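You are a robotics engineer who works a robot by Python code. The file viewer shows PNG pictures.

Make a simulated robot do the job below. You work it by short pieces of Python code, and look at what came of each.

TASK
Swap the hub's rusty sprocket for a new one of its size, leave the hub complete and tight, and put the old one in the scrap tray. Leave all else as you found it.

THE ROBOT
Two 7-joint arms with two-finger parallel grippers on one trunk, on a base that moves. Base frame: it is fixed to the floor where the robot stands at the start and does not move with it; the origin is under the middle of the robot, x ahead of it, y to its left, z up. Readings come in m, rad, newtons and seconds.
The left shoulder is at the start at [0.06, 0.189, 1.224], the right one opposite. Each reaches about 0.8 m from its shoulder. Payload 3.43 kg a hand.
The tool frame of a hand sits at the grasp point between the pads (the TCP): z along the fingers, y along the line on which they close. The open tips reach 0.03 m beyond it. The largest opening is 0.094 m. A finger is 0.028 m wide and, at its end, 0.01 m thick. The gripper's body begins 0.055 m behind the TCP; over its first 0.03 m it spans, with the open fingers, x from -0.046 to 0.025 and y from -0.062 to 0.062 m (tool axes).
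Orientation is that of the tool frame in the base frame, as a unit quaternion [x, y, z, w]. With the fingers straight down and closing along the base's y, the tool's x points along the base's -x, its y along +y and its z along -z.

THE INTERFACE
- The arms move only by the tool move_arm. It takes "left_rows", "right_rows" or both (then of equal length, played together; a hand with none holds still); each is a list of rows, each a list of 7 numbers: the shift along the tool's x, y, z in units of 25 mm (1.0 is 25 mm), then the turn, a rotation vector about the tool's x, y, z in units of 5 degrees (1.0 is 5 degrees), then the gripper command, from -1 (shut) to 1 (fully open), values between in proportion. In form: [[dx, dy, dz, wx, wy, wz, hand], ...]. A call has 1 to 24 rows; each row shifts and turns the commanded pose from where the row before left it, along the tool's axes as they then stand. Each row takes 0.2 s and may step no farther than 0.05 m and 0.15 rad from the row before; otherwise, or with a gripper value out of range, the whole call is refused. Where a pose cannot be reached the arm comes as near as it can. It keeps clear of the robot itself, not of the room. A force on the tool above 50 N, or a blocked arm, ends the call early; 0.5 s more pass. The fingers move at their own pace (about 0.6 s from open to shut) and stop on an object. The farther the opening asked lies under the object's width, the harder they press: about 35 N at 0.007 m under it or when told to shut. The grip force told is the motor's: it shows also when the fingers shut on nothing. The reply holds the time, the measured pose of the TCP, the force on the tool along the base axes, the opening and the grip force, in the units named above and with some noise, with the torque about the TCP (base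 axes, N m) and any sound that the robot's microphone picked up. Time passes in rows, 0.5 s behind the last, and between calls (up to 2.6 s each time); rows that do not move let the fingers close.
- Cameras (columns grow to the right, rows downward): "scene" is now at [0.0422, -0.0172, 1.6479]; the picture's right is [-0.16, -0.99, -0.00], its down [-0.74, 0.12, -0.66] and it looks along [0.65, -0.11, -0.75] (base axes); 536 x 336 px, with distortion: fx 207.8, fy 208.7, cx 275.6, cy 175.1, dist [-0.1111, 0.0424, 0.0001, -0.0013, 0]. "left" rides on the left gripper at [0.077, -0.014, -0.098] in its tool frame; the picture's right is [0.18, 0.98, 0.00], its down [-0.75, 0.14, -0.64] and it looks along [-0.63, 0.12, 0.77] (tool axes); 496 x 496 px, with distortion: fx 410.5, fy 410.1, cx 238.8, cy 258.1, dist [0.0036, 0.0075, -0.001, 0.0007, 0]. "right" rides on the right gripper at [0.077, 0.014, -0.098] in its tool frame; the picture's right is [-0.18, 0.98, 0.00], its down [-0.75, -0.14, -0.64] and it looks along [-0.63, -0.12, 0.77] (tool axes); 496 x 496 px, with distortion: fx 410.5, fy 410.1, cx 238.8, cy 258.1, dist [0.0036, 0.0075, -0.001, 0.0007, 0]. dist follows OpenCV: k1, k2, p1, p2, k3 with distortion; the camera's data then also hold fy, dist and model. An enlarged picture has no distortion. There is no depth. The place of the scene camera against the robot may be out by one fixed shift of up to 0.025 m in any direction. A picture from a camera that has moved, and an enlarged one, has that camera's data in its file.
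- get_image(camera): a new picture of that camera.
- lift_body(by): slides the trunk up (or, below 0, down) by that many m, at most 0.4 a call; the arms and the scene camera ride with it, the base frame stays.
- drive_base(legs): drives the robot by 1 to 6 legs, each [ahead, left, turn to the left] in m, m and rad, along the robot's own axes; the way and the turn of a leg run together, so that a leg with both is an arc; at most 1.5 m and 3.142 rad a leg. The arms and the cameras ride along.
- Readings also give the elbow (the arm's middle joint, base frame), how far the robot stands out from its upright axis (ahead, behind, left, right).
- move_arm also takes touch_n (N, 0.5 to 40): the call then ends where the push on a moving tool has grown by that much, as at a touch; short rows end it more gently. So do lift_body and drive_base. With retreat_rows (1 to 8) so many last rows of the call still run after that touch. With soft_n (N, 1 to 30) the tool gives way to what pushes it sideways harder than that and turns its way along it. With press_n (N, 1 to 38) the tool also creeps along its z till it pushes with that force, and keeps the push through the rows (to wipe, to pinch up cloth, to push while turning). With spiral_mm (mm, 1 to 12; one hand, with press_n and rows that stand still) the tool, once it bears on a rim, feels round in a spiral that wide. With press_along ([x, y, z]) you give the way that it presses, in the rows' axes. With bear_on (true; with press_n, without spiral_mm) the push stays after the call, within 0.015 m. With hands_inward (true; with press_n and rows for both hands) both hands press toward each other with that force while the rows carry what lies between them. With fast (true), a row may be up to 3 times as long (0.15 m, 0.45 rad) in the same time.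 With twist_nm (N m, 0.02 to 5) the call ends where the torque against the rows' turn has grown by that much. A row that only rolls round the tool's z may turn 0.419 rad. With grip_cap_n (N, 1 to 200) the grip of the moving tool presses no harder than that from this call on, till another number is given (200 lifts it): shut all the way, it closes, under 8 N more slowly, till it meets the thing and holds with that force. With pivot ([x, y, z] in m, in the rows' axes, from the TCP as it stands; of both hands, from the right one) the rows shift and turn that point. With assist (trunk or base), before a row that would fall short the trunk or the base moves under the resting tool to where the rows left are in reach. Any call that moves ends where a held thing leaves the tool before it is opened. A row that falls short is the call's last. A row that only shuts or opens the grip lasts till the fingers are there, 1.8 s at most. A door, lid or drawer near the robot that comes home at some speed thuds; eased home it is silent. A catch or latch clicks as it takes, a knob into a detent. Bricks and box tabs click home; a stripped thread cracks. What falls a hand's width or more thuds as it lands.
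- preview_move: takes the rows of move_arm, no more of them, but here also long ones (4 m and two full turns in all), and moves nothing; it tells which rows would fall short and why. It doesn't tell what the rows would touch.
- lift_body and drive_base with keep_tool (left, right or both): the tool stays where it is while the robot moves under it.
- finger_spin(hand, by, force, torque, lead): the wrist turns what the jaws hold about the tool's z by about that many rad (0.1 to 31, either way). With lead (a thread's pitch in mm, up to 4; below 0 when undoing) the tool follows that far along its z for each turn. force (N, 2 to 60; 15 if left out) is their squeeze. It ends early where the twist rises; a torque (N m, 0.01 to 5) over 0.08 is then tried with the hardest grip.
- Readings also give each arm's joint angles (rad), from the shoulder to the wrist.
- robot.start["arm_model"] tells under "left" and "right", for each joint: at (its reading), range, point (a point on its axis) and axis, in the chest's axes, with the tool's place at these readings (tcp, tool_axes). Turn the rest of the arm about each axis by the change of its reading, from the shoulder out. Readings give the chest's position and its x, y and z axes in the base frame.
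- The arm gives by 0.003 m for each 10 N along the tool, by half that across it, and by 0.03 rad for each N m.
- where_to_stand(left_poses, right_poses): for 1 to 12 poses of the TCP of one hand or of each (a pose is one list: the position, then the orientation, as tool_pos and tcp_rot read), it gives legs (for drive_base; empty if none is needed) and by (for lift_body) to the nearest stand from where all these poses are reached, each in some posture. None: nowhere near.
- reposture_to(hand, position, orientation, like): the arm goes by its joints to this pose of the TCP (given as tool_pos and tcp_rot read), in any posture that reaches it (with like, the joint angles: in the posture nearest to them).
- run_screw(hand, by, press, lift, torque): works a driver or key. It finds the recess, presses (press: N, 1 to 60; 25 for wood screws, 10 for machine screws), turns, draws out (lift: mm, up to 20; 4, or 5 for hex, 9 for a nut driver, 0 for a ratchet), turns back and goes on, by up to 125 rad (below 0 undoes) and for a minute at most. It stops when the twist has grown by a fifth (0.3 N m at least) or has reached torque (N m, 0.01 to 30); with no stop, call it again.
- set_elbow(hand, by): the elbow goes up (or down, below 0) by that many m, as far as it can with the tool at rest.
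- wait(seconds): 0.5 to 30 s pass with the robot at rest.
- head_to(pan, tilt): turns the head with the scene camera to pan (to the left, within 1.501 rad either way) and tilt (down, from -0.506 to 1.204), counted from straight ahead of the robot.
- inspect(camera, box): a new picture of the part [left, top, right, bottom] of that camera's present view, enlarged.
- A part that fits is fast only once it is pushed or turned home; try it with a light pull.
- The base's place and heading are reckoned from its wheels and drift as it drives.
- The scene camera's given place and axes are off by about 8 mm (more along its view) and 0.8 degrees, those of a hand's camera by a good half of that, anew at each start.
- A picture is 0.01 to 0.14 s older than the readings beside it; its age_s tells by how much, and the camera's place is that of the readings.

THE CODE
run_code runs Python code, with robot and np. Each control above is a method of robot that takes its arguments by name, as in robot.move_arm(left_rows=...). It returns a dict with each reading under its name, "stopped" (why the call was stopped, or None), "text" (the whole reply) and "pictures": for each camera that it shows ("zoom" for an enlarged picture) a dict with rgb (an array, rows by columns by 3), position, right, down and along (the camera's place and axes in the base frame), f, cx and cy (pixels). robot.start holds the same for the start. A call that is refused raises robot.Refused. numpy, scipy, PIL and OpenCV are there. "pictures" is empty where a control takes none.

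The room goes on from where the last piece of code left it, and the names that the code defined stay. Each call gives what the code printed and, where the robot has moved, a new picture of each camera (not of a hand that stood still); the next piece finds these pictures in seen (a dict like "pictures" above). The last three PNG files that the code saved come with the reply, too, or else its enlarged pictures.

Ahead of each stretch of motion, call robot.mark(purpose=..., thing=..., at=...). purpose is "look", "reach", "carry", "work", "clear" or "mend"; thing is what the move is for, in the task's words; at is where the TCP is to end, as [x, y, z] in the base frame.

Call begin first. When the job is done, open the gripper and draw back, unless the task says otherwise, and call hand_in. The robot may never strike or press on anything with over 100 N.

Request:
begin()

```text
The code runs in /workdir/runs/start0.
clock: 0.0
left_tool_pos: [0.4398, 0.0817, 1.1742]
left_tcp_rot: [0.0, 1.0, 0.0, 0.0]
left_force: [-0.2, 0.3, 0.4]
left_torque: [0.02, 0.01, -0.02]
left_gripper_width: 0.0938
left_gripper_force: 0.0
left_joint angles: [-0.278, 0.433, -0.094, 1.843, 0.0, 0.96, 0.278]
left_elbow: [0.2066, 0.1475, 1.5051]
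right_tool_pos: [0.3392, -0.2358, 1.1125]
right_tcp_rot: [0.001, 1.0, 0.0, -0.001]
right_force: [0.5, 1.0, 0.1]
right_torque: [0.0, 0.02, -0.02]
right_gripper_width: 0.0941
right_gripper_force: 0.1
right_joint angles: [0.166, 0.073, 0.278, 2.18, 0.0, 0.609, -0.168]
right_elbow: [0.1539, -0.2062, 1.5183]
trunk travel left (down, up): [-0.796, 0.194]
robot x, y, heading: [-0.004, -0.0022, -0.0]
stands out: [0.488, 0.23, 0.269, 0.298]
chest position: [0.0006, -0.0007, 1.2246]
chest axes: [[1.0, 0.0, -0.0013], [0.0, 1.0, 0.0004], [0.0013, -0.0004, 1.0]]
head pan, tilt: [-0.164, 0.852]
at 0 s; pictures: scene, right, left
```

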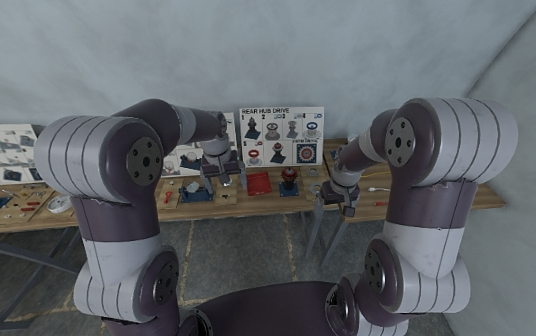

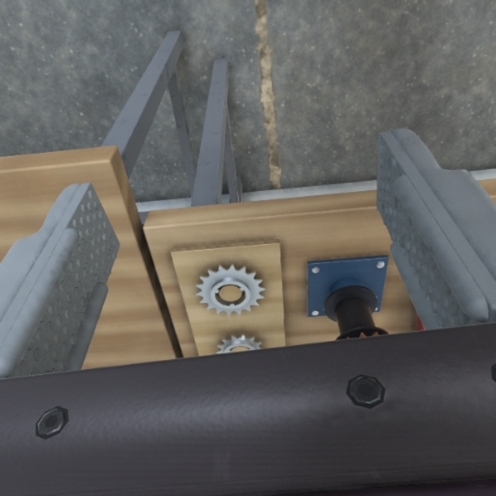

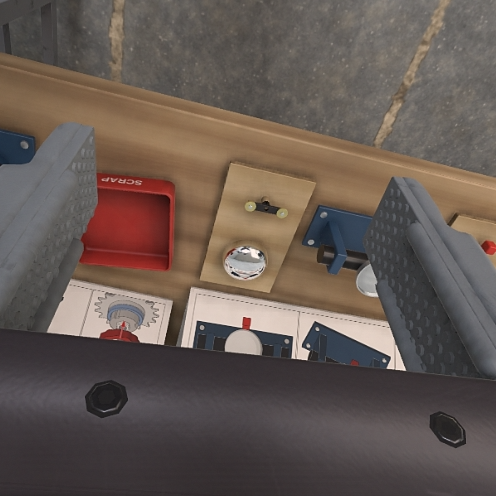

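```python
from PIL import Image
print(robot.start.keys())
print(robot.start['arm_model'])
r=robot.inspect(camera='scene',box=[236,102,328,170]); Image.fromarray(r['pictures']['zoom']['rgb']).save('a.png')
print({k:v for k,v in r['pictures']['zoom'].items() if k!='rgb'}, r['pictures']['zoom']['rgb'].shape)
r=robot.inspect(camera='scene',box=[240,150,330,210]); Image.fromarray(r['pictures']['zoom']['rgb']).save('b.png')
r=robot.inspect(camera='scene',box=[150,100,400,230]); Image.fromarray(r['pictures']['zoom']['rgb']).save('c.png')
print(r['text'])
```

```text
dict_keys(['stopped', 'text', 'clock', 'left_tool_pos', 'left_tcp_rot', 'left_force', 'left_torque', 'left_gripper_width', 'left_gripper_force', 'left_joint angles', 'left_elbow', 'right_tool_pos', 'right_tcp_rot', 'right_force', 'right_torque', 'right_gripper_width', 'right_gripper_force', 'right_joint angles', 'right_elbow', 'trunk travel left (down, up)', 'robot x, y, heading', 'stands out', 'chest position', 'chest axes', 'head pan, tilt', 'pictures', 'arm_model'])
{'left': {'at': [-0.27698, 0.43197, -0.09442, 1.84394, -0.00017, 0.95958, 0.27716], 'range': [[-2.25147, 2.25147], [-0.31416, 2.70526], [-0.45379, 1.65806], [0.03491, 2.56563], [-2.86234, 2.86234], [-2.00713, 0.95993], [-3.00197, 3.00197]], 'point': [[0.0586, 0.1893, -0.0996], [0.0585, 0.1893, 0.0004], [0.1222, 0.1712, 0.1447], [0.2041, 0.1479, 0.2831], [0.2915, 0.1231, 0.262], [0.4365, 0.0818, 0.1567], [0.4366, 0.0818, 0.0867]], 'axis': [[-0.0013, 0.0004, 1.0], [0.2735, 0.9619, -0.0001], [0.2735, 0.9619, -0.0001], [0.2735, 0.9619, -0.0001], [-0.7887, 0.2243, 0.5724], [0.2736, 0.9618, 0.0001], [-0.0017, 0.0004, 1.0]], 'slides': [False, False, False, False, False, False, False], 'tcp': [0.4369, 0.0818, -0.0483], 'tool_axes': [[-1.0, 0.0, -0.0017], [0.0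, 1.0, -0.0004], [0.0017, -0.0004, -1.0]]}, 'right': {'at': [0.1665, 0.07365, 0.27821, 2.17957, 0.0, 0.60999, -0.16668], 'range': [[-2.25147, 2.25147], [-0.31416, 2.70526], [-0.45379, 1.65806], [0.03491, 2.56563], [-2.86234, 2.86234], [-2.00713, 0.95993], [-3.00197, 3.00197]], 'point': [[0.0586, -0.1884, -0.0994], [0.0585, -0.1883, 0.0006], [0.0698, -0.1902, 0.1589], [0.1557, -0.2046, 0.2961], [0.2327, -0.2176, 0.2451], [0.3368, -0.2351, 0.0945], [0.3369, -0.2351, 0.0245]], 'axis': [[0.0013, -0.0004, -1.0], [0.1658, 0.9862, -0.0002], [0.1658, 0.9862, -0.0002], [0.1658, 0.9862, -0.0002], [0.5661, -0.0953, -0.8188], [0.1658, 0.9862, -0.0002], [0.0014, -0.0004, -1.0]], 'slides': [False, False, False, False, False, False, False], 'tcp': [0.3371, -0.2352, -0.1105], 'tool_axes': [[-1.0, -0.0001, -0.0014], [-0.0001, 1.0, -0.0004], [0.0014, -0.0004, -1.0]]}}
{'position': array([ 0.0422, -0.0172,  1.6479]), 'right': array([-1.628e-01, -9.867e-01, -2.000e-04]), 'down': array([-0.743 ,  0.1227, -0.6579]), 'along': array([ 0.6491, -0.1069, -0.7531]), 'f': 995.2, 'cx': 236.1, 'cy': 356.1, 'age_s': 0.03} (332, 536, 3)
2.04 times; it has an f, cx and cy of its own
at 0 s; pictures: a.png, b.png, c.png
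```

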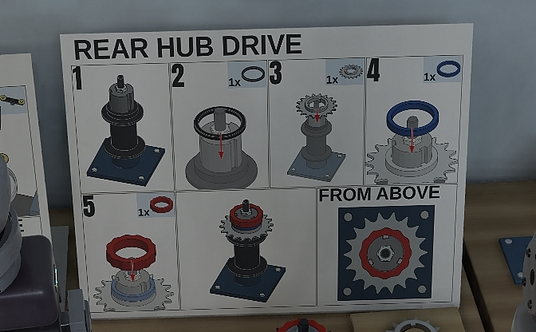

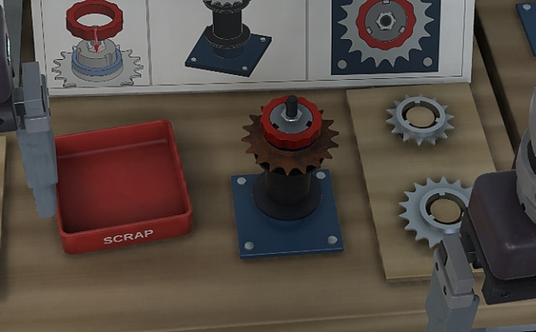

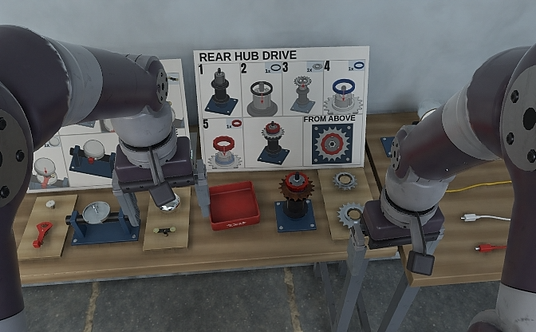

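```python
import cv2
def zoom(cam,box,name=None,scale=2):
    r=robot.inspect(camera=cam,box=box); p=r['pictures']['zoom']
    if name:
        im=Image.fromarray(p['rgb']); im=im.resize((im.width*scale,im.height*scale),Image.LANCZOS); im.save(name)
    return p
z1=zoom('scene',[238,108,285,142],'a.png')
z2=zoom('scene',[280,108,326,142],'b.png')
z3=zoom('scene',[280,137,326,170],'c.png')
```

```text
at 0 s; pictures: a.png, b.png, c.png
```

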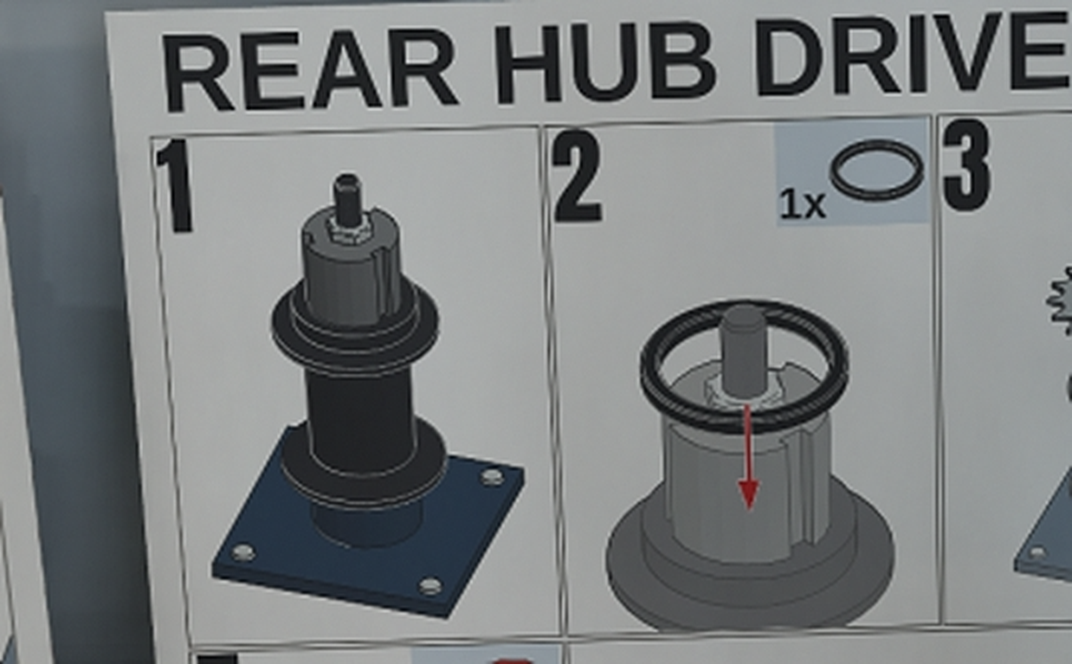

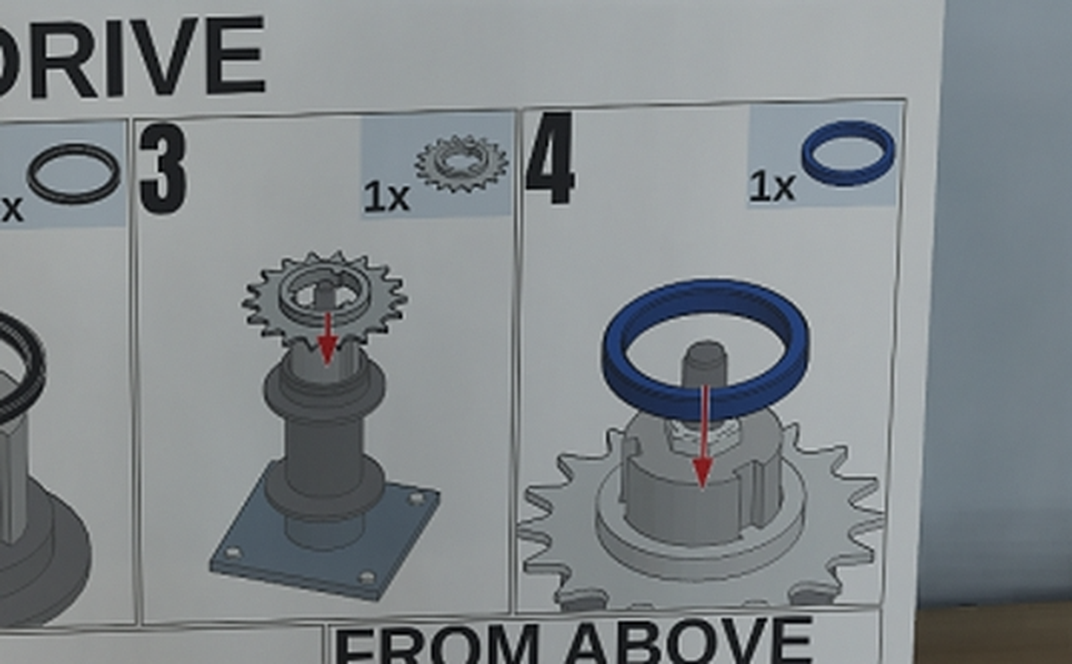

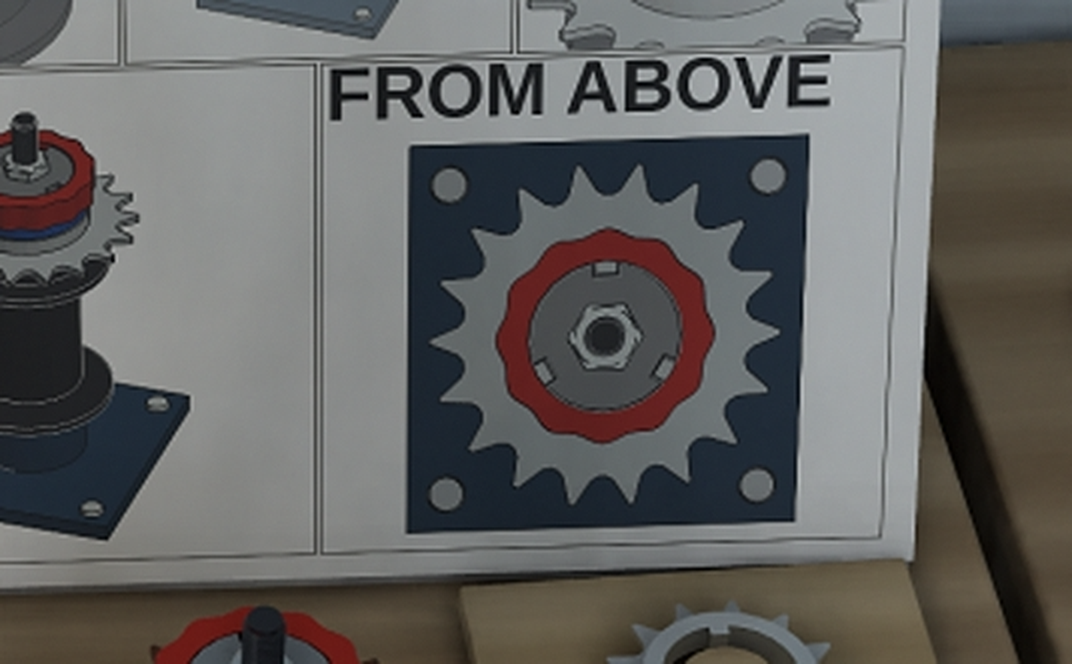

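```python
z4=zoom('scene',[238,137,285,170],'a.png')
z5=zoom('scene',[272,162,308,198],'b.png')
z6=zoom('scene',[298,162,334,198],'c.png')
for z in (z5,z6): print({k:v for k,v in z.items() if k!='rgb'})
```

```text
{'position': array([ 0.0422, -0.0172,  1.6479]), 'right': array([-1.628e-01, -9.867e-01, -2.000e-04]), 'down': array([-0.743 ,  0.1227, -0.6579]), 'along': array([ 0.6491, -0.1069, -0.7531]), 'f': 1915.1, 'cx': 134.7, 'cy': 120.6, 'age_s': 0.03}
{'position': array([ 0.0422, -0.0172,  1.6479]), 'right': array([-1.628e-01, -9.867e-01, -2.000e-04]), 'down': array([-0.743 ,  0.1227, -0.6579]), 'along': array([ 0.6491, -0.1069, -0.7531]), 'f': 1900.6, 'cx': -105.1, 'cy': 120.5, 'age_s': 0.03}
at 0 s; pictures: a.png, b.png, c.png
```

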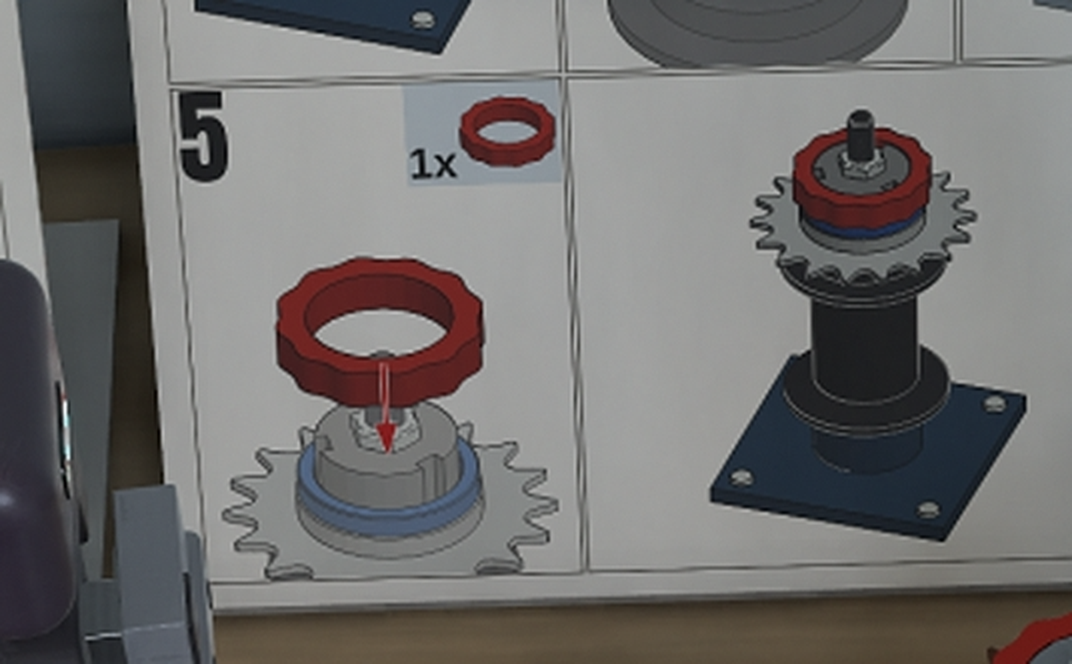

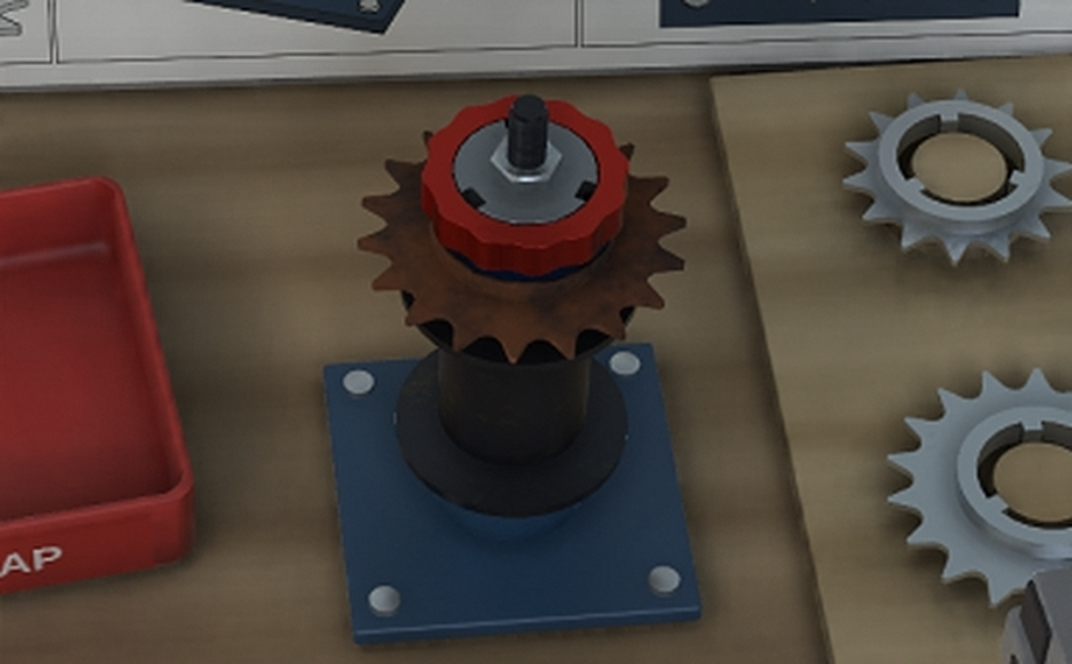

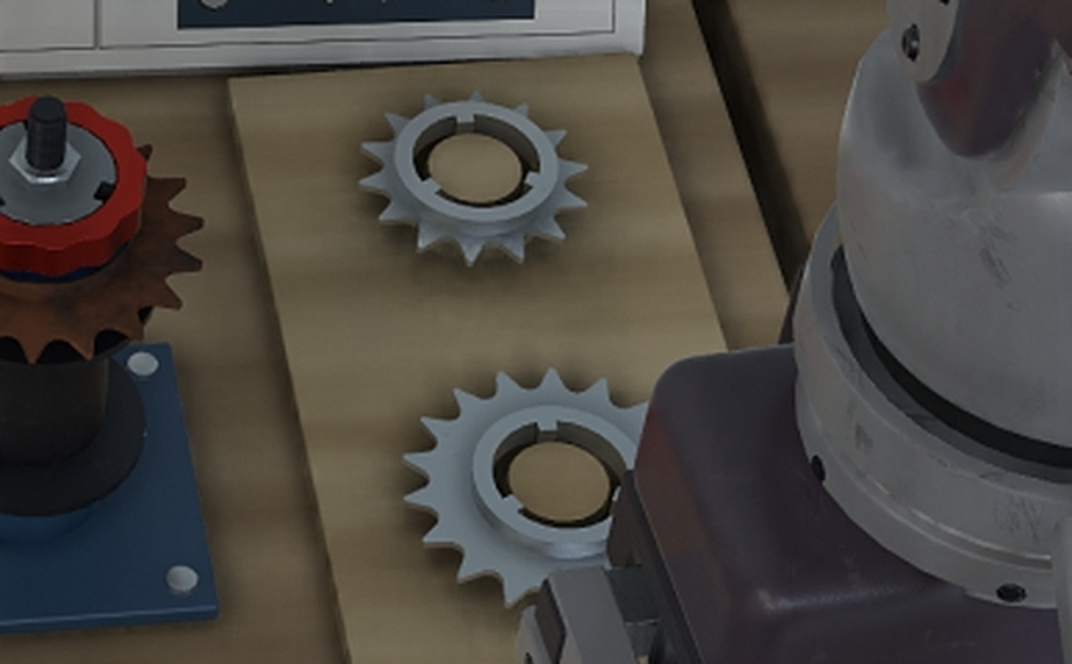

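```python
zr=zoom('right',[160,210,400,380],'a.png')
zr2=zoom('right',[186,246,276,336],'b.png')
zl=zoom('left',[0,100,250,350],'c.png')
for z in (zr,zr2,zl): print({k:v for k,v in z.items() if k!='rgb'},z['rgb'].shape)
```

```text
{'position': array([ 0.2637, -0.222 ,  1.2091]), 'right': array([ 0.184 ,  0.9829, -0.0013]), 'down': array([ 0.7538, -0.1402,  0.6419]), 'along': array([ 0.6308, -0.1191, -0.7667]), 'f': 849.0, 'cx': 163.0, 'cy': 171.4, 'age_s': 0.029} (496, 496, 3)
{'position': array([ 0.2637, -0.222 ,  1.2091]), 'right': array([ 0.184 ,  0.9829, -0.0013]), 'down': array([ 0.7538, -0.1402,  0.6419]), 'along': array([ 0.6308, -0.1191, -0.7667]), 'f': 2259.1, 'cx': 291.0, 'cy': 66.4, 'age_s': 0.029} (496, 496, 3)
{'position': array([0.3617, 0.0681, 1.2715]), 'right': array([-0.1832,  0.9831,  0.0011]), 'down': array([0.7545, 0.1398, 0.6413]), 'along': array([ 0.6304,  0.1183, -0.7673]), 'f': 814.4, 'cx': 473.5, 'cy': 313.3, 'age_s': 0.031} (496, 496, 3)
at 0 s; pictures: a.png, b.png, c.png
```

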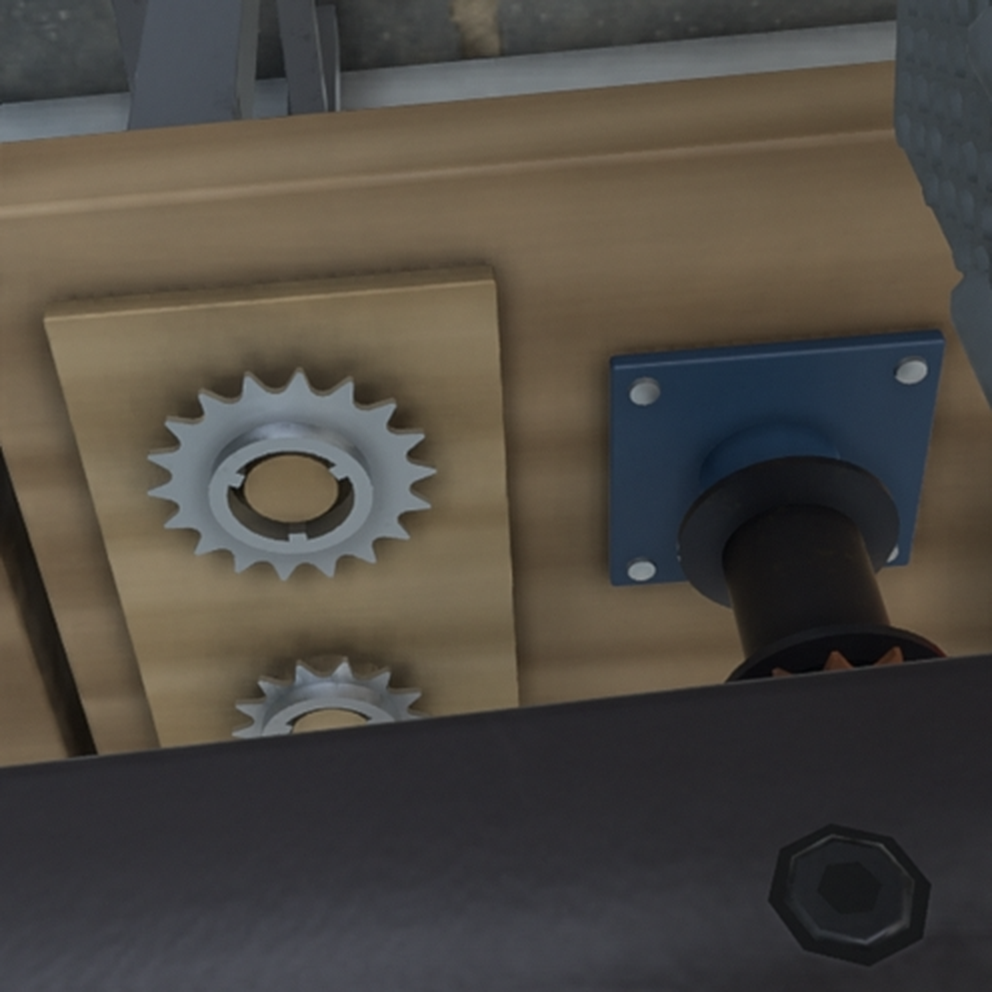

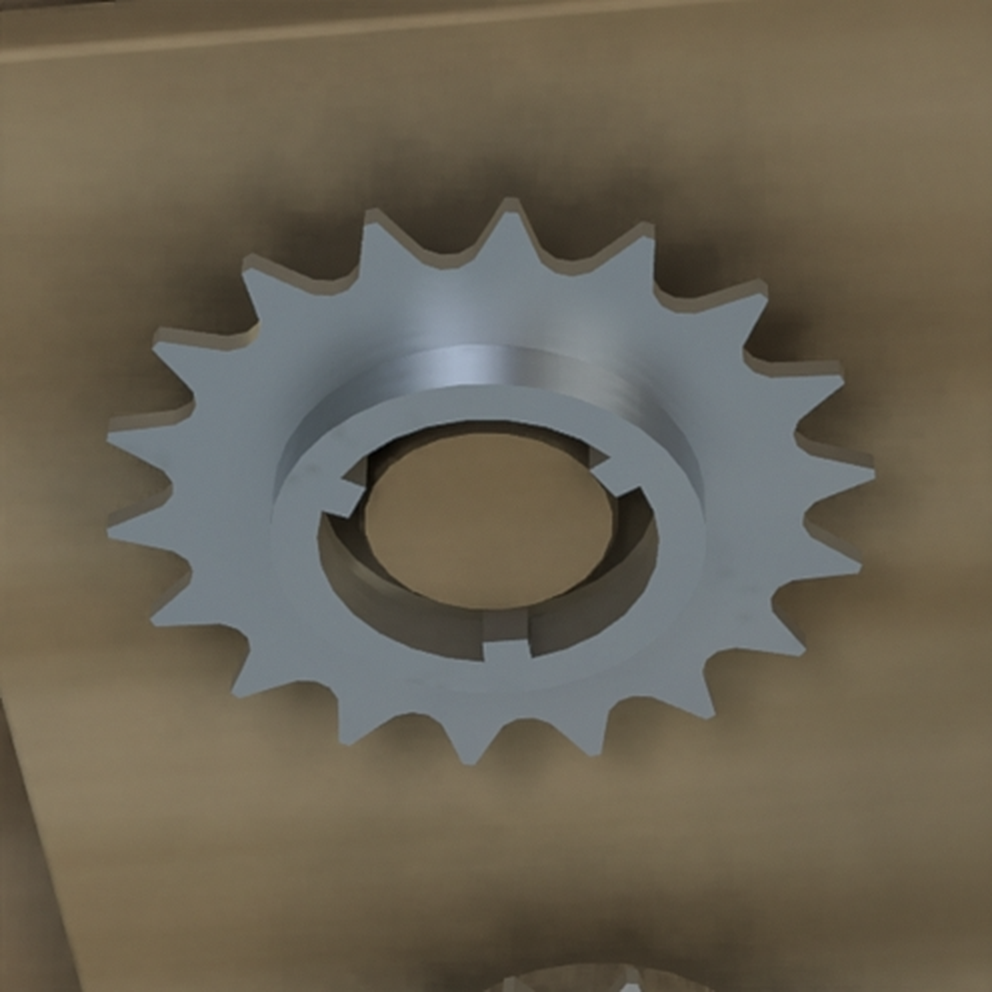

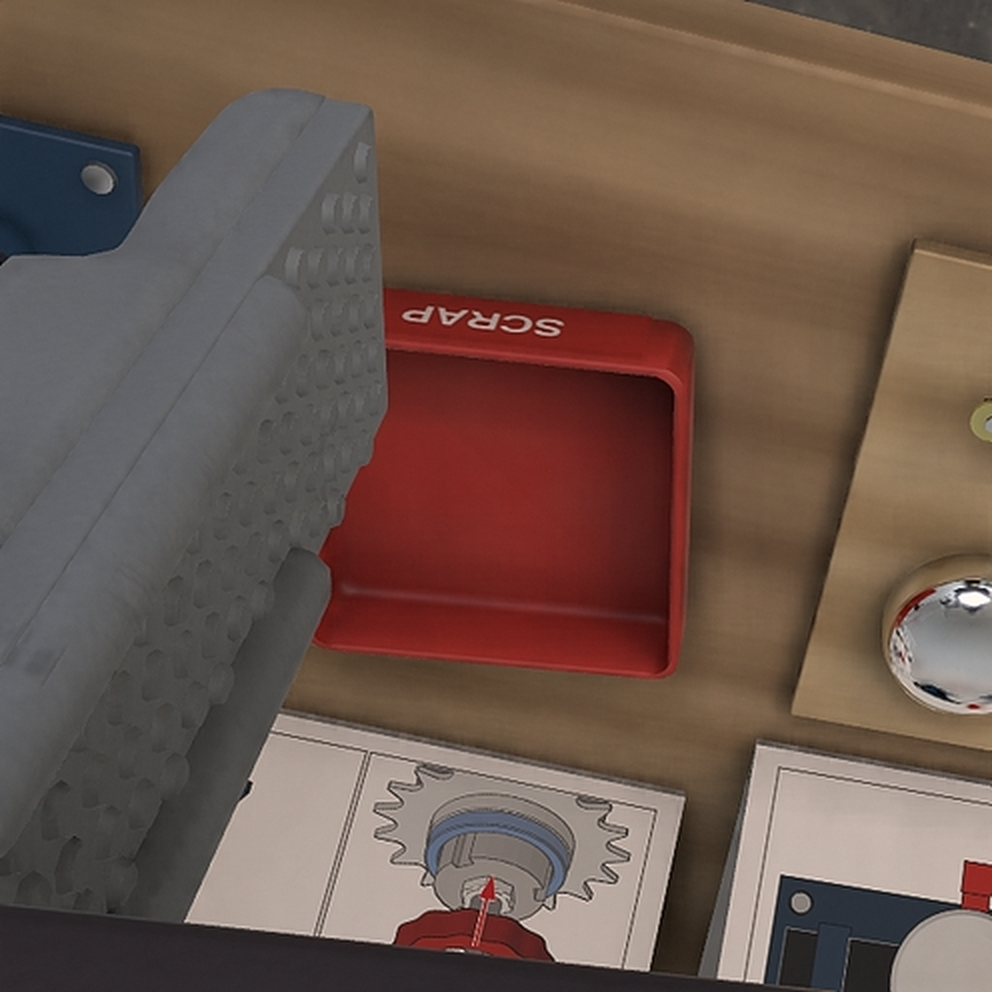

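```python
from scipy.spatial.transform import Rotation as R
np.set_printoptions(precision=4,suppress=True)
def ray(p,u,v,s=1):
    u=(u+0.5)/s-0.5; v=(v+0.5)/s-0.5
    if 'dist' in p and p.get('dist') is not None:
        K=np.array([[p['f'],0,p['cx']],[0,p.get('fy',p['f']),p['cy']],[0,0,1.]])
        x,y=cv2.undistortPoints(np.array([[[u,v]]],float),K,np.array(p['dist'],float))[0,0]
    else:
        x=(u-p['cx'])/p['f']; y=(v-p['cy'])/p['f']
    d=np.array(p['along'])+x*np.array(p['right'])+y*np.array(p['down'])
    return np.array(p['position'],float), d/np.linalg.norm(d)
def tri(*rays):
    A=np.zeros((3,3));b=np.zeros(3)
    for o,d in rays:
        M=np.eye(3)-np.outer(d,d);A+=M;b+=M@o
    x=np.linalg.solve(A,b)
    return x,[float(np.round(np.linalg.norm(np.cross(x-o,d)),4)) for o,d in rays]
def onz(r,z):
    o,d=r; return o+d*(z-o[2])/d[2]
def proj(p,X,s=1):
    X=np.atleast_2d(X)-np.array(p['position'])
    z=X@np.array(p['along']); x=X@np.array(p['right'])/z; y=X@np.array(p['down'])/z
    fy=p['f']
    if 'dist' in p and p.get('dist') is not None:
        k1,k2,p1,p2,k3=p['dist']; r2=x*x+y*y; k=1+k1*r2+k2*r2*r2+k3*r2**3
        x,y=x*k+2*p1*x*y+p2*(r2+2*x*x), y*k+p1*(r2+2*y*y)+2*p2*x*y; fy=p.get('fy',p['f'])
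    return (np.stack([p['f']*x+p['cx'],fy*y+p['cy']],-1)+0.5)*s-0.5
print({k:v for k,v in robot.start['pictures']['right'].items() if k!='rgb'})
print('near right bolt',tri(ray(z5,664,579,2),ray(zr,644,392,2)))
print('near left bolt',tri(ray(z5,384,599,2),ray(zr,911,371,2)),tri(ray(zl,97,178,2),ray(zr,911,371,2)),tri(ray(z5,384,599,2),ray(zl,97,178,2)))
print('far right bolt',tri(ray(z5,624,363,2),ray(zr,641,570,2)))
print('peg',tri(ray(z6,559,481,2),ray(zr2,489,520,2)))
print('lug far',tri(ray(z6,547,425,2),ray(zr2,507,650,2)))
```

```text
{'position': array([ 0.2637, -0.222 ,  1.2091]), 'right': array([ 0.184 ,  0.9829, -0.0013]), 'down': array([ 0.7538, -0.1402,  0.6419]), 'along': array([ 0.6308, -0.1191, -0.7667]), 'f': 410.5, 'cx': 238.8, 'cy': 258.1, 'fy': 410.1, 'dist': array([ 0.0036,  0.0075, -0.001 ,  0.0007,  0.    ]), 'model': 'radial', 'age_s': 0.029}
near right bolt (array([ 0.5666, -0.1986,  0.8875]), [0.0065, 0.0065])
near left bolt (array([ 0.5723, -0.131 ,  0.8869]), [0.0062, 0.0062]) (array([ 0.5886, -0.1216,  0.8597]), [0.001, 0.001]) (array([ 0.6114, -0.1392,  0.8299]), [0.0073, 0.0073])
far right bolt (array([ 0.6396, -0.2045,  0.8819]), [0.0067, 0.0067])
peg (array([ 0.5768, -0.2946,  0.8938]), [0.0068, 0.0068])
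lug far (array([ 0.5943, -0.2964,  0.8945]), [0.0067, 0.0067])
at 0 s; pictures: none, as the robot has not moved
```

```python
z7=zoom('scene',[205,155,295,211],'a.png')
z8=zoom('scene',[270,155,360,211],'b.png')
z9=zoom('scene',[225,100,345,175],'c.png')
r=robot.get_image(camera='right'); print(r.keys()); print(r['text'])
```

```text
dict_keys(['stopped', 'text', 'taken', 'pictures'])
taken
at 0 s; pictures: a.png, b.png, c.png
```

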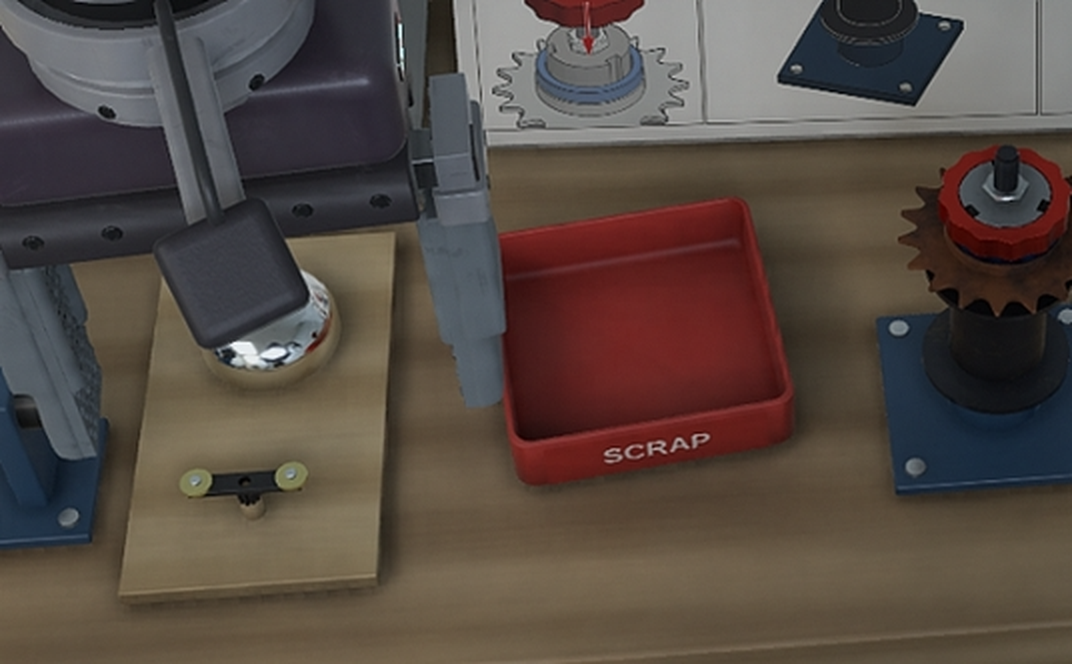

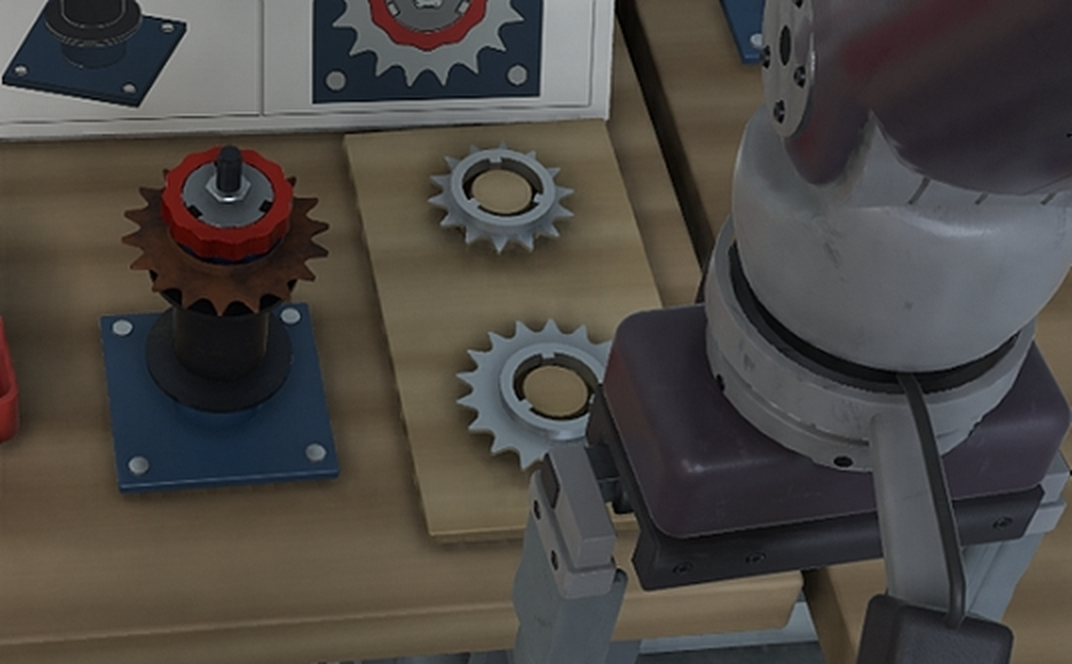

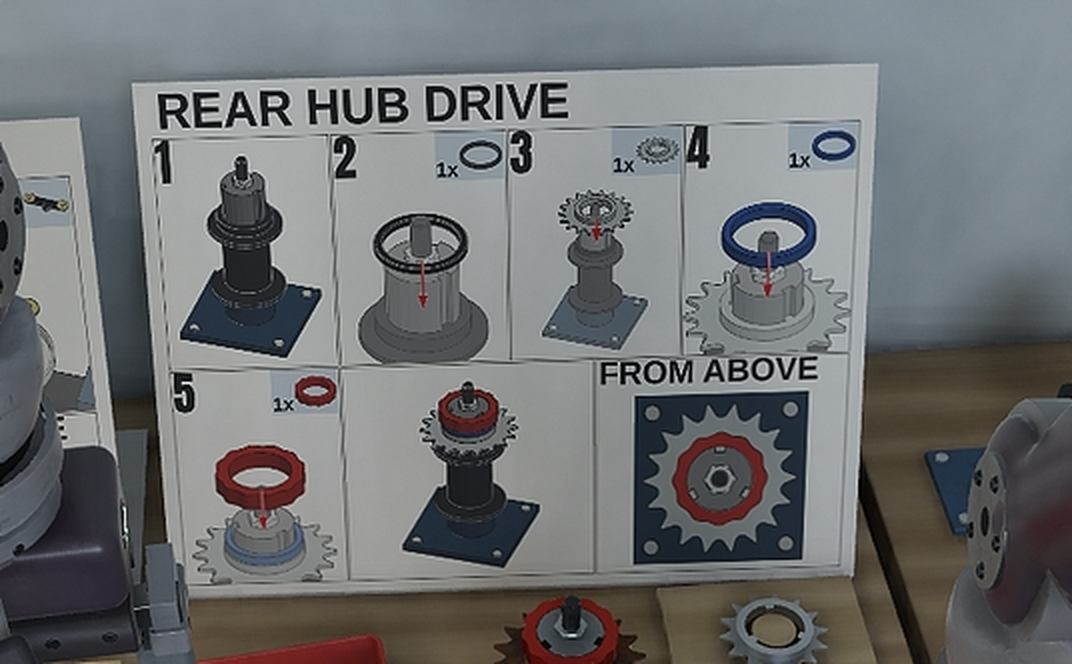

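```python
from scipy.optimize import least_squares
def adj(p,t,w):
    q=dict(p); Rw=R.from_rotvec(w)
    q['position']=np.array(p['position'])+t
    for k in('right','down','along'): q[k]=Rw.apply(np.array(p[k],float))
    return q
obs={ 'nr':[('s',z5,664,579),('r',zr,644,392)],
 'nl':[('s',z5,384,599),('r',zr,911,371),('l',zl,97,178)],
 'fr':[('s',z5,624,363),('r',zr,641,570)],
 'peg':[('s',z6,559,481),('r',zr2,489,520)],
 'lug':[('s',z6,547,425),('r',zr2,507,650)],
 'b1':[('s',z8,429,533),('r',zr,495,280)],
 'b2':[('s',z7,378,577),('l',zl,914,250)],
 'b3':[('s',z7,395,232),('l',zl,793,714)],
 'tr':[('s',z7,521,444),('l',zl,674,377)],
}
names=list(obs)
x0=np.concatenate([np.zeros(18)]+[tri(*[ray(p,u,v,2) for c,p,u,v in obs[n]])[0] for n in names])
ci={'s':0,'r':6,'l':12}
def res(x):
    out=[]
    P={n:x[18+3*i:21+3*i] for i,n in enumerate(names)}
    for n in names:
        for c,p,u,v in obs[n]:
            o,d=ray(adj(p,x[ci[c]:ci[c]+3],x[ci[c]+3:ci[c]+6]),u,v,2)
            out+=list(np.cross(P[n]-o,d)/0.0007)
    out+=list(x[0:3]/0.014)+list(x[3:6]/0.009)+list(x[6:9]/0.003)+list(x[9:12]/0.005)+list(x[12:15]/0.003)+list(x[15:18]/0.005)
    out+=[(P['nr'][2]-P['nl'][2])/0.0005,(P['nr'][2]-P['fr'][2])/0.0005,(P['b2'][2]-P['b3'][2])/0.0005,(P['b2'][2]-P['b1'][2])/0.001]
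    return out
s=least_squares(res,x0); xs0=s.x
print(s.cost, s.x[:18].reshape(3,6))
for i,n in enumerate(names): print(n,s.x[18+3*i:21+3*i])
S=lambda p: adj(p,xs0[0:3],xs0[3:6])
zb=s.x[20]
bol=[onz(ray(S(z5),*uv,2),zb) for uv in[(664,579),(384,599),(624,363),(358,381)]]
print(np.array(bol)); hubc=np.mean(bol,0); print('hub',hubc)
ax=(hubc,np.array([0,0,1.]))
for n,uv in [('axle top',(529,106)),('ring top',(526,171)),('sprocket',(522,231))]:
    print(n,tri(ray(S(z5),*uv,2),ax))
zt=zb-0.008
print('card bottom',onz(ray(S(z9),853,577,2),zt),onz(ray(S(z9),190,598,2),zt))
print('bench edge',onz(ray(S(z8),0,643,2),zt),onz(ray(S(z8),790,585,2),zt),onz(ray(S(z7),700,655,2),zt))
print('tray',[onz(ray(S(z7),*uv,2),s.x[-1]) for uv in [(517,447),(795,397),(745,197)]])
o,d=ray(S(z9),878,64,2)
for xx in (0.75,0.8,0.85): print(o+d*(xx-o[0])/d[0])
o,d=ray(S(z9),132,83,2)
for xx in (0.75,0.8,0.85): print(o+d*(xx-o[0])/d[0])
```

```text
4.595057376757679 [[-0.0168  0.0091  0.0115  0.0068  0.0012  0.008 ]
 [-0.0008  0.0016  0.0014  0.0013 -0.0006  0.0029]
 [ 0.0016 -0.002  -0.0019 -0.0014 -0.0005 -0.0037]]
nr [ 0.5789 -0.1911  0.8664]
nl [ 0.5841 -0.1201  0.8664]
fr [ 0.65   -0.1963  0.8664]
peg [ 0.5798 -0.2885  0.8849]
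lug [ 0.596  -0.2897  0.8875]
b1 [ 0.5341 -0.2265  0.8654]
b2 [0.5663 0.0939 0.8653]
b3 [0.7431 0.0816 0.8653]
tr [0.6064 0.0341 0.8841]
[[ 0.5789 -0.191   0.8664]
 [ 0.5842 -0.1195  0.8664]
 [ 0.6499 -0.1962  0.8664]
 [ 0.6552 -0.1251  0.8664]]
hub [ 0.6171 -0.158   0.8664]
axle top (array([ 0.6171, -0.1576,  1.0081]), [0.0003, 0.0003])
ring top (array([ 0.6171, -0.1578,  0.9856]), [0.0002, 0.0002])
sprocket (array([ 0.6171, -0.1578,  0.964 ]), [0.0002, 0.0002])
card bottom [ 0.7453 -0.3661  0.8584] [0.7934 0.0383 0.8584]
bench edge [ 0.5155 -0.0537  0.8584] [ 0.4925 -0.361   0.8584] [ 0.5161 -0.0248  0.8584]
tray [array([0.6054, 0.0357, 0.8841]), array([ 0.6123, -0.0756,  0.8841]), array([ 0.722 , -0.0697,  0.8841])]
[ 0.75   -0.3211  1.2077]
[ 0.8    -0.3427  1.1766]
[ 0.85   -0.3643  1.1454]
[0.75   0.023  1.2322]
[0.8    0.0252 1.2028]
[0.85   0.0273 1.1733]
at 0 s; pictures: none, as the robot has not moved
```

```python
Q0=R.from_quat([0,1,0,0])
def down(yaw_deg=0): return R.from_euler('z',yaw_deg,degrees=True)*Q0
def pose(p,yaw=0): return list(map(float,p))+list(map(float,down(yaw).as_quat()))
r=robot.where_to_stand(left_poses=[pose([0.617,-0.158,1.0]),pose([0.617,-0.158,1.09]),pose([0.58,0.16,1.1])],
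  right_poses=[pose([0.617,-0.158,0.99]),pose([0.617,-0.158,1.09]),pose([0.664,-0.017,0.89]),pose([0.664,-0.017,1.07]),pose([0.58,-0.289,0.9]),pose([0.56,-0.03,0.885])])
print(r)
AM=robot.start['arm_model']
def fk(h,q):
    m=AM[h]; p=np.array(m['tcp'],float); Rm=np.array(m['tool_axes'],float).T
    for i in range(6,-1,-1):
        a=np.array(m['axis'][i],float);a/=np.linalg.norm(a);c=np.array(m['point'][i])
        Ri=R.from_rotvec(a*(q[i]-m['at'][i])).as_matrix()
        p=c+Ri@(p-c);Rm=Ri@Rm
    return p,Rm
def ik(h,p,Rt,chest):
    m=AM[h];lo,hi=np.array(m['range']).T
    q0=np.clip(m['at'],lo+1e-3,hi-1e-3)
    f=lambda q:np.concatenate([(fk(h,q)[0]+chest-p)*100,R.from_matrix(fk(h,q)[1]@Rt.as_matrix().T).as_rotvec()*20,(q-q0)*0.02])
    s=least_squares(f,q0,bounds=(lo,hi)); return s.x,np.linalg.norm(s.fun[:6])
for base in ([0.15,-0.12],[0.18,-0.12]):
    ch=np.array(base+[1.2246])
    for h,p in [('left',[0.617,-0.158,1.0]),('left',[0.617,-0.158,1.09]),('right',[0.617,-0.158,1.09]),('right',[0.664,-0.017,0.89]),('right',[0.664,-0.017,1.05]),('right',[0.58,-0.289,0.9])]:
        print(base,h,p,*ik(h,np.array(p),down(0),ch))
```

```text
{'stopped': None, 'text': 'legs: [[0.3, -0.075, 0.0], [0.0, 0.0, -0.262]]\nby: 0.0', 'legs': [[0.3, -0.075, 0.0], [0.0, 0.0, -0.262]], 'by': 0.0, 'pictures': {}}
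[0.15, -0.12] left [0.617, -0.158, 1.0] [-0.5079  0.9073 -0.0034  1.562   0.0004  0.6769  0.5076] 1.5176889385326704e-05
[0.15, -0.12] left [0.617, -0.158, 1.09] [-0.5078  0.7625 -0.0742  1.575   0.0003  0.8796  0.5077] 1.5250527812373436e-05
[0.15, -0.12] right [0.617, -0.158, 1.09] [-0.3526  0.5654  0.1527  1.6136  0.0011  0.811   0.3517] 3.8241857292309525e-05
[0.15, -0.12] right [0.664, -0.017, 0.89] [-0.5693  1.3742  0.0061  0.9343  0.0014  0.8278  0.5683] 0.0001156205032827073
[0.15, -0.12] right [0.664, -0.017, 1.05] [-0.569   1.0964 -0.2151  1.2683  0.0012  0.9599  0.5683] 0.7328527324157553
[0.15, -0.12] right [0.58, -0.289, 0.9] [-0.0522  0.8021  0.4063  1.6968  0.0019  0.2376  0.0503] 2.8299474147453292e-05
[0.18, -0.12] left [0.617, -0.158, 1.0] [-0.5409  0.8307  0.0355  1.6777  0.0005  0.599   0.5406] 1.691223438308651e-05
[0.18, -0.12] left [0.617, -0.158, 1.09] [-0.5409  0.6792 -0.0444  1.6966  0.0004  0.8113  0.5407] 1.3205683345285922e-05
[0.18, -0.12] right [0.617, -0.158, 1.09] [-0.378   0.4763  0.1904  1.7281  0.0012  0.7477  0.377 ] 3.4931693010313335e-05
[0.18, -0.12] right [0.664, -0.017, 0.89] [-0.6007  1.2563  0.0793  1.0981  0.0016  0.7087  0.5994] 8.240576794497651e-05
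[0.18, -0.12] right [0.664, -0.017, 1.05] [-0.6003  0.9151  0.047   1.2319  0.0013  0.9484  0.5995] 7.238312536393898e-05
[0.18, -0.12] right [0.58, -0.289, 0.9] [-0.0568  0.736   0.4712  1.7845  0.003   0.1511  0.0537] 3.793606453142082e-05
at 0 s; pictures: scene
```

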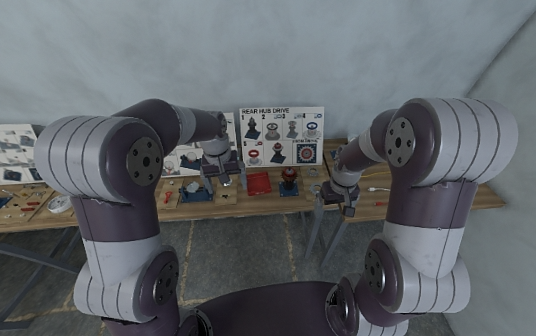

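```python
robot.mark(purpose='reach',thing='hub',at=[0.625,0.012,1.174])
r=robot.drive_base(legs=[[0.185,-0.07,0.0]]); print(r['text']); last=r
```

```text
clock: 2.0
left_tool_pos: [0.6253, 0.0111, 1.1741]
left_tcp_rot: [0.001, 1.0, 0.001, -0.002]
left_force: [-0.3, 0.5, 1.0]
left_torque: [0.0, 0.02, 0.02]
left_gripper_width: 0.0938
left_gripper_force: 0.0
left_joint angles: [-0.278, 0.435, -0.094, 1.841, 0.0, 0.963, 0.278]
left_elbow: [0.3914, 0.0787, 1.5063]
right_tool_pos: [0.5268, -0.306, 1.1112]
right_tcp_rot: [0.001, 1.0, 0.001, -0.002]
right_force: [0.5, -0.2, 0.2]
right_torque: [-0.02, -0.04, -0.02]
right_gripper_width: 0.0941
right_gripper_force: 0.1
right_joint angles: [0.168, 0.077, 0.278, 2.176, 0.0, 0.613, -0.168]
right_elbow: [0.3421, -0.2743, 1.5212]
trunk travel left (down, up): [-0.796, 0.194]
robot x, y, heading: [0.1845, -0.0708, -0.005]
stands out: [0.491, 0.249, 0.269, 0.299]
chest position: [0.1882, -0.0698, 1.2227]
chest axes: [[1.0, -0.0011, -0.0028], [0.0011, 1.0, 0.0008], [0.0028, -0.0008, 1.0]]
head pan, tilt: [-0.164, 0.852]
at 2 s; pictures: scene, right, left
```

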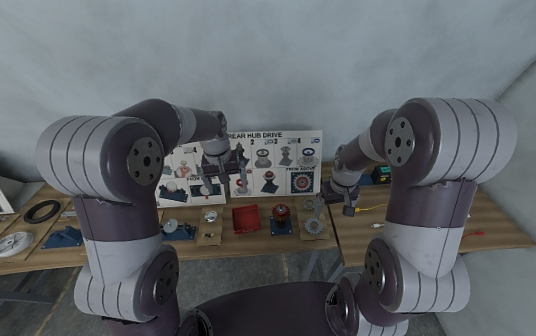

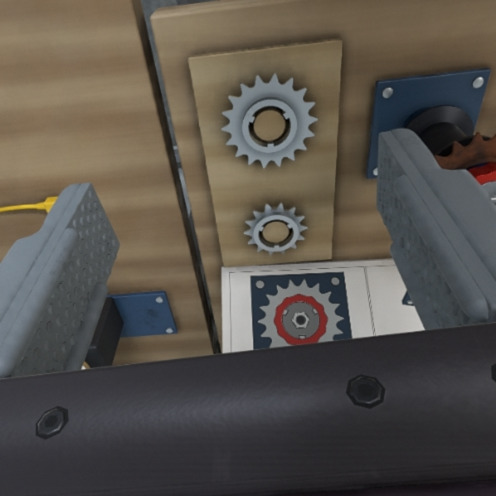

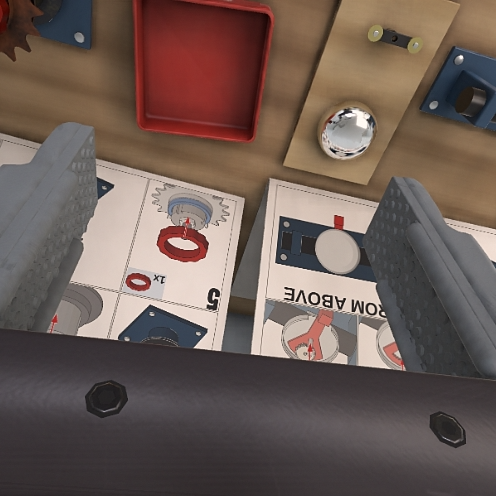

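```python
seen1=dict(seen)
s1=zoom('scene',[262,200,300,238],'a.png')
s2=zoom('scene',[225,185,335,253],'b.png')
r1=zoom('right',[215,66,325,176],'c.png')
for z in (s1,r1): print({k:v for k,v in z.items() if k!='rgb'})
```

```text
{'position': array([ 0.2293, -0.0871,  1.6478]), 'right': array([-0.1639, -0.9865, -0.0004]), 'down': array([-0.7439,  0.1239, -0.6567]), 'along': array([ 0.6479, -0.1074, -0.7542]), 'f': 1788.6, 'cx': 220.5, 'cy': -213.7, 'age_s': 0.033}
{'position': array([ 0.4509, -0.2934,  1.2093]), 'right': array([0.1851, 0.9827, 0.0017]), 'down': array([ 0.7559, -0.1434,  0.6387]), 'along': array([ 0.628 , -0.1169, -0.7694]), 'f': 1853.6, 'cx': 107.3, 'cy': 866.2, 'age_s': 0.032}
at 2 s; pictures: a.png, b.png, c.png
```

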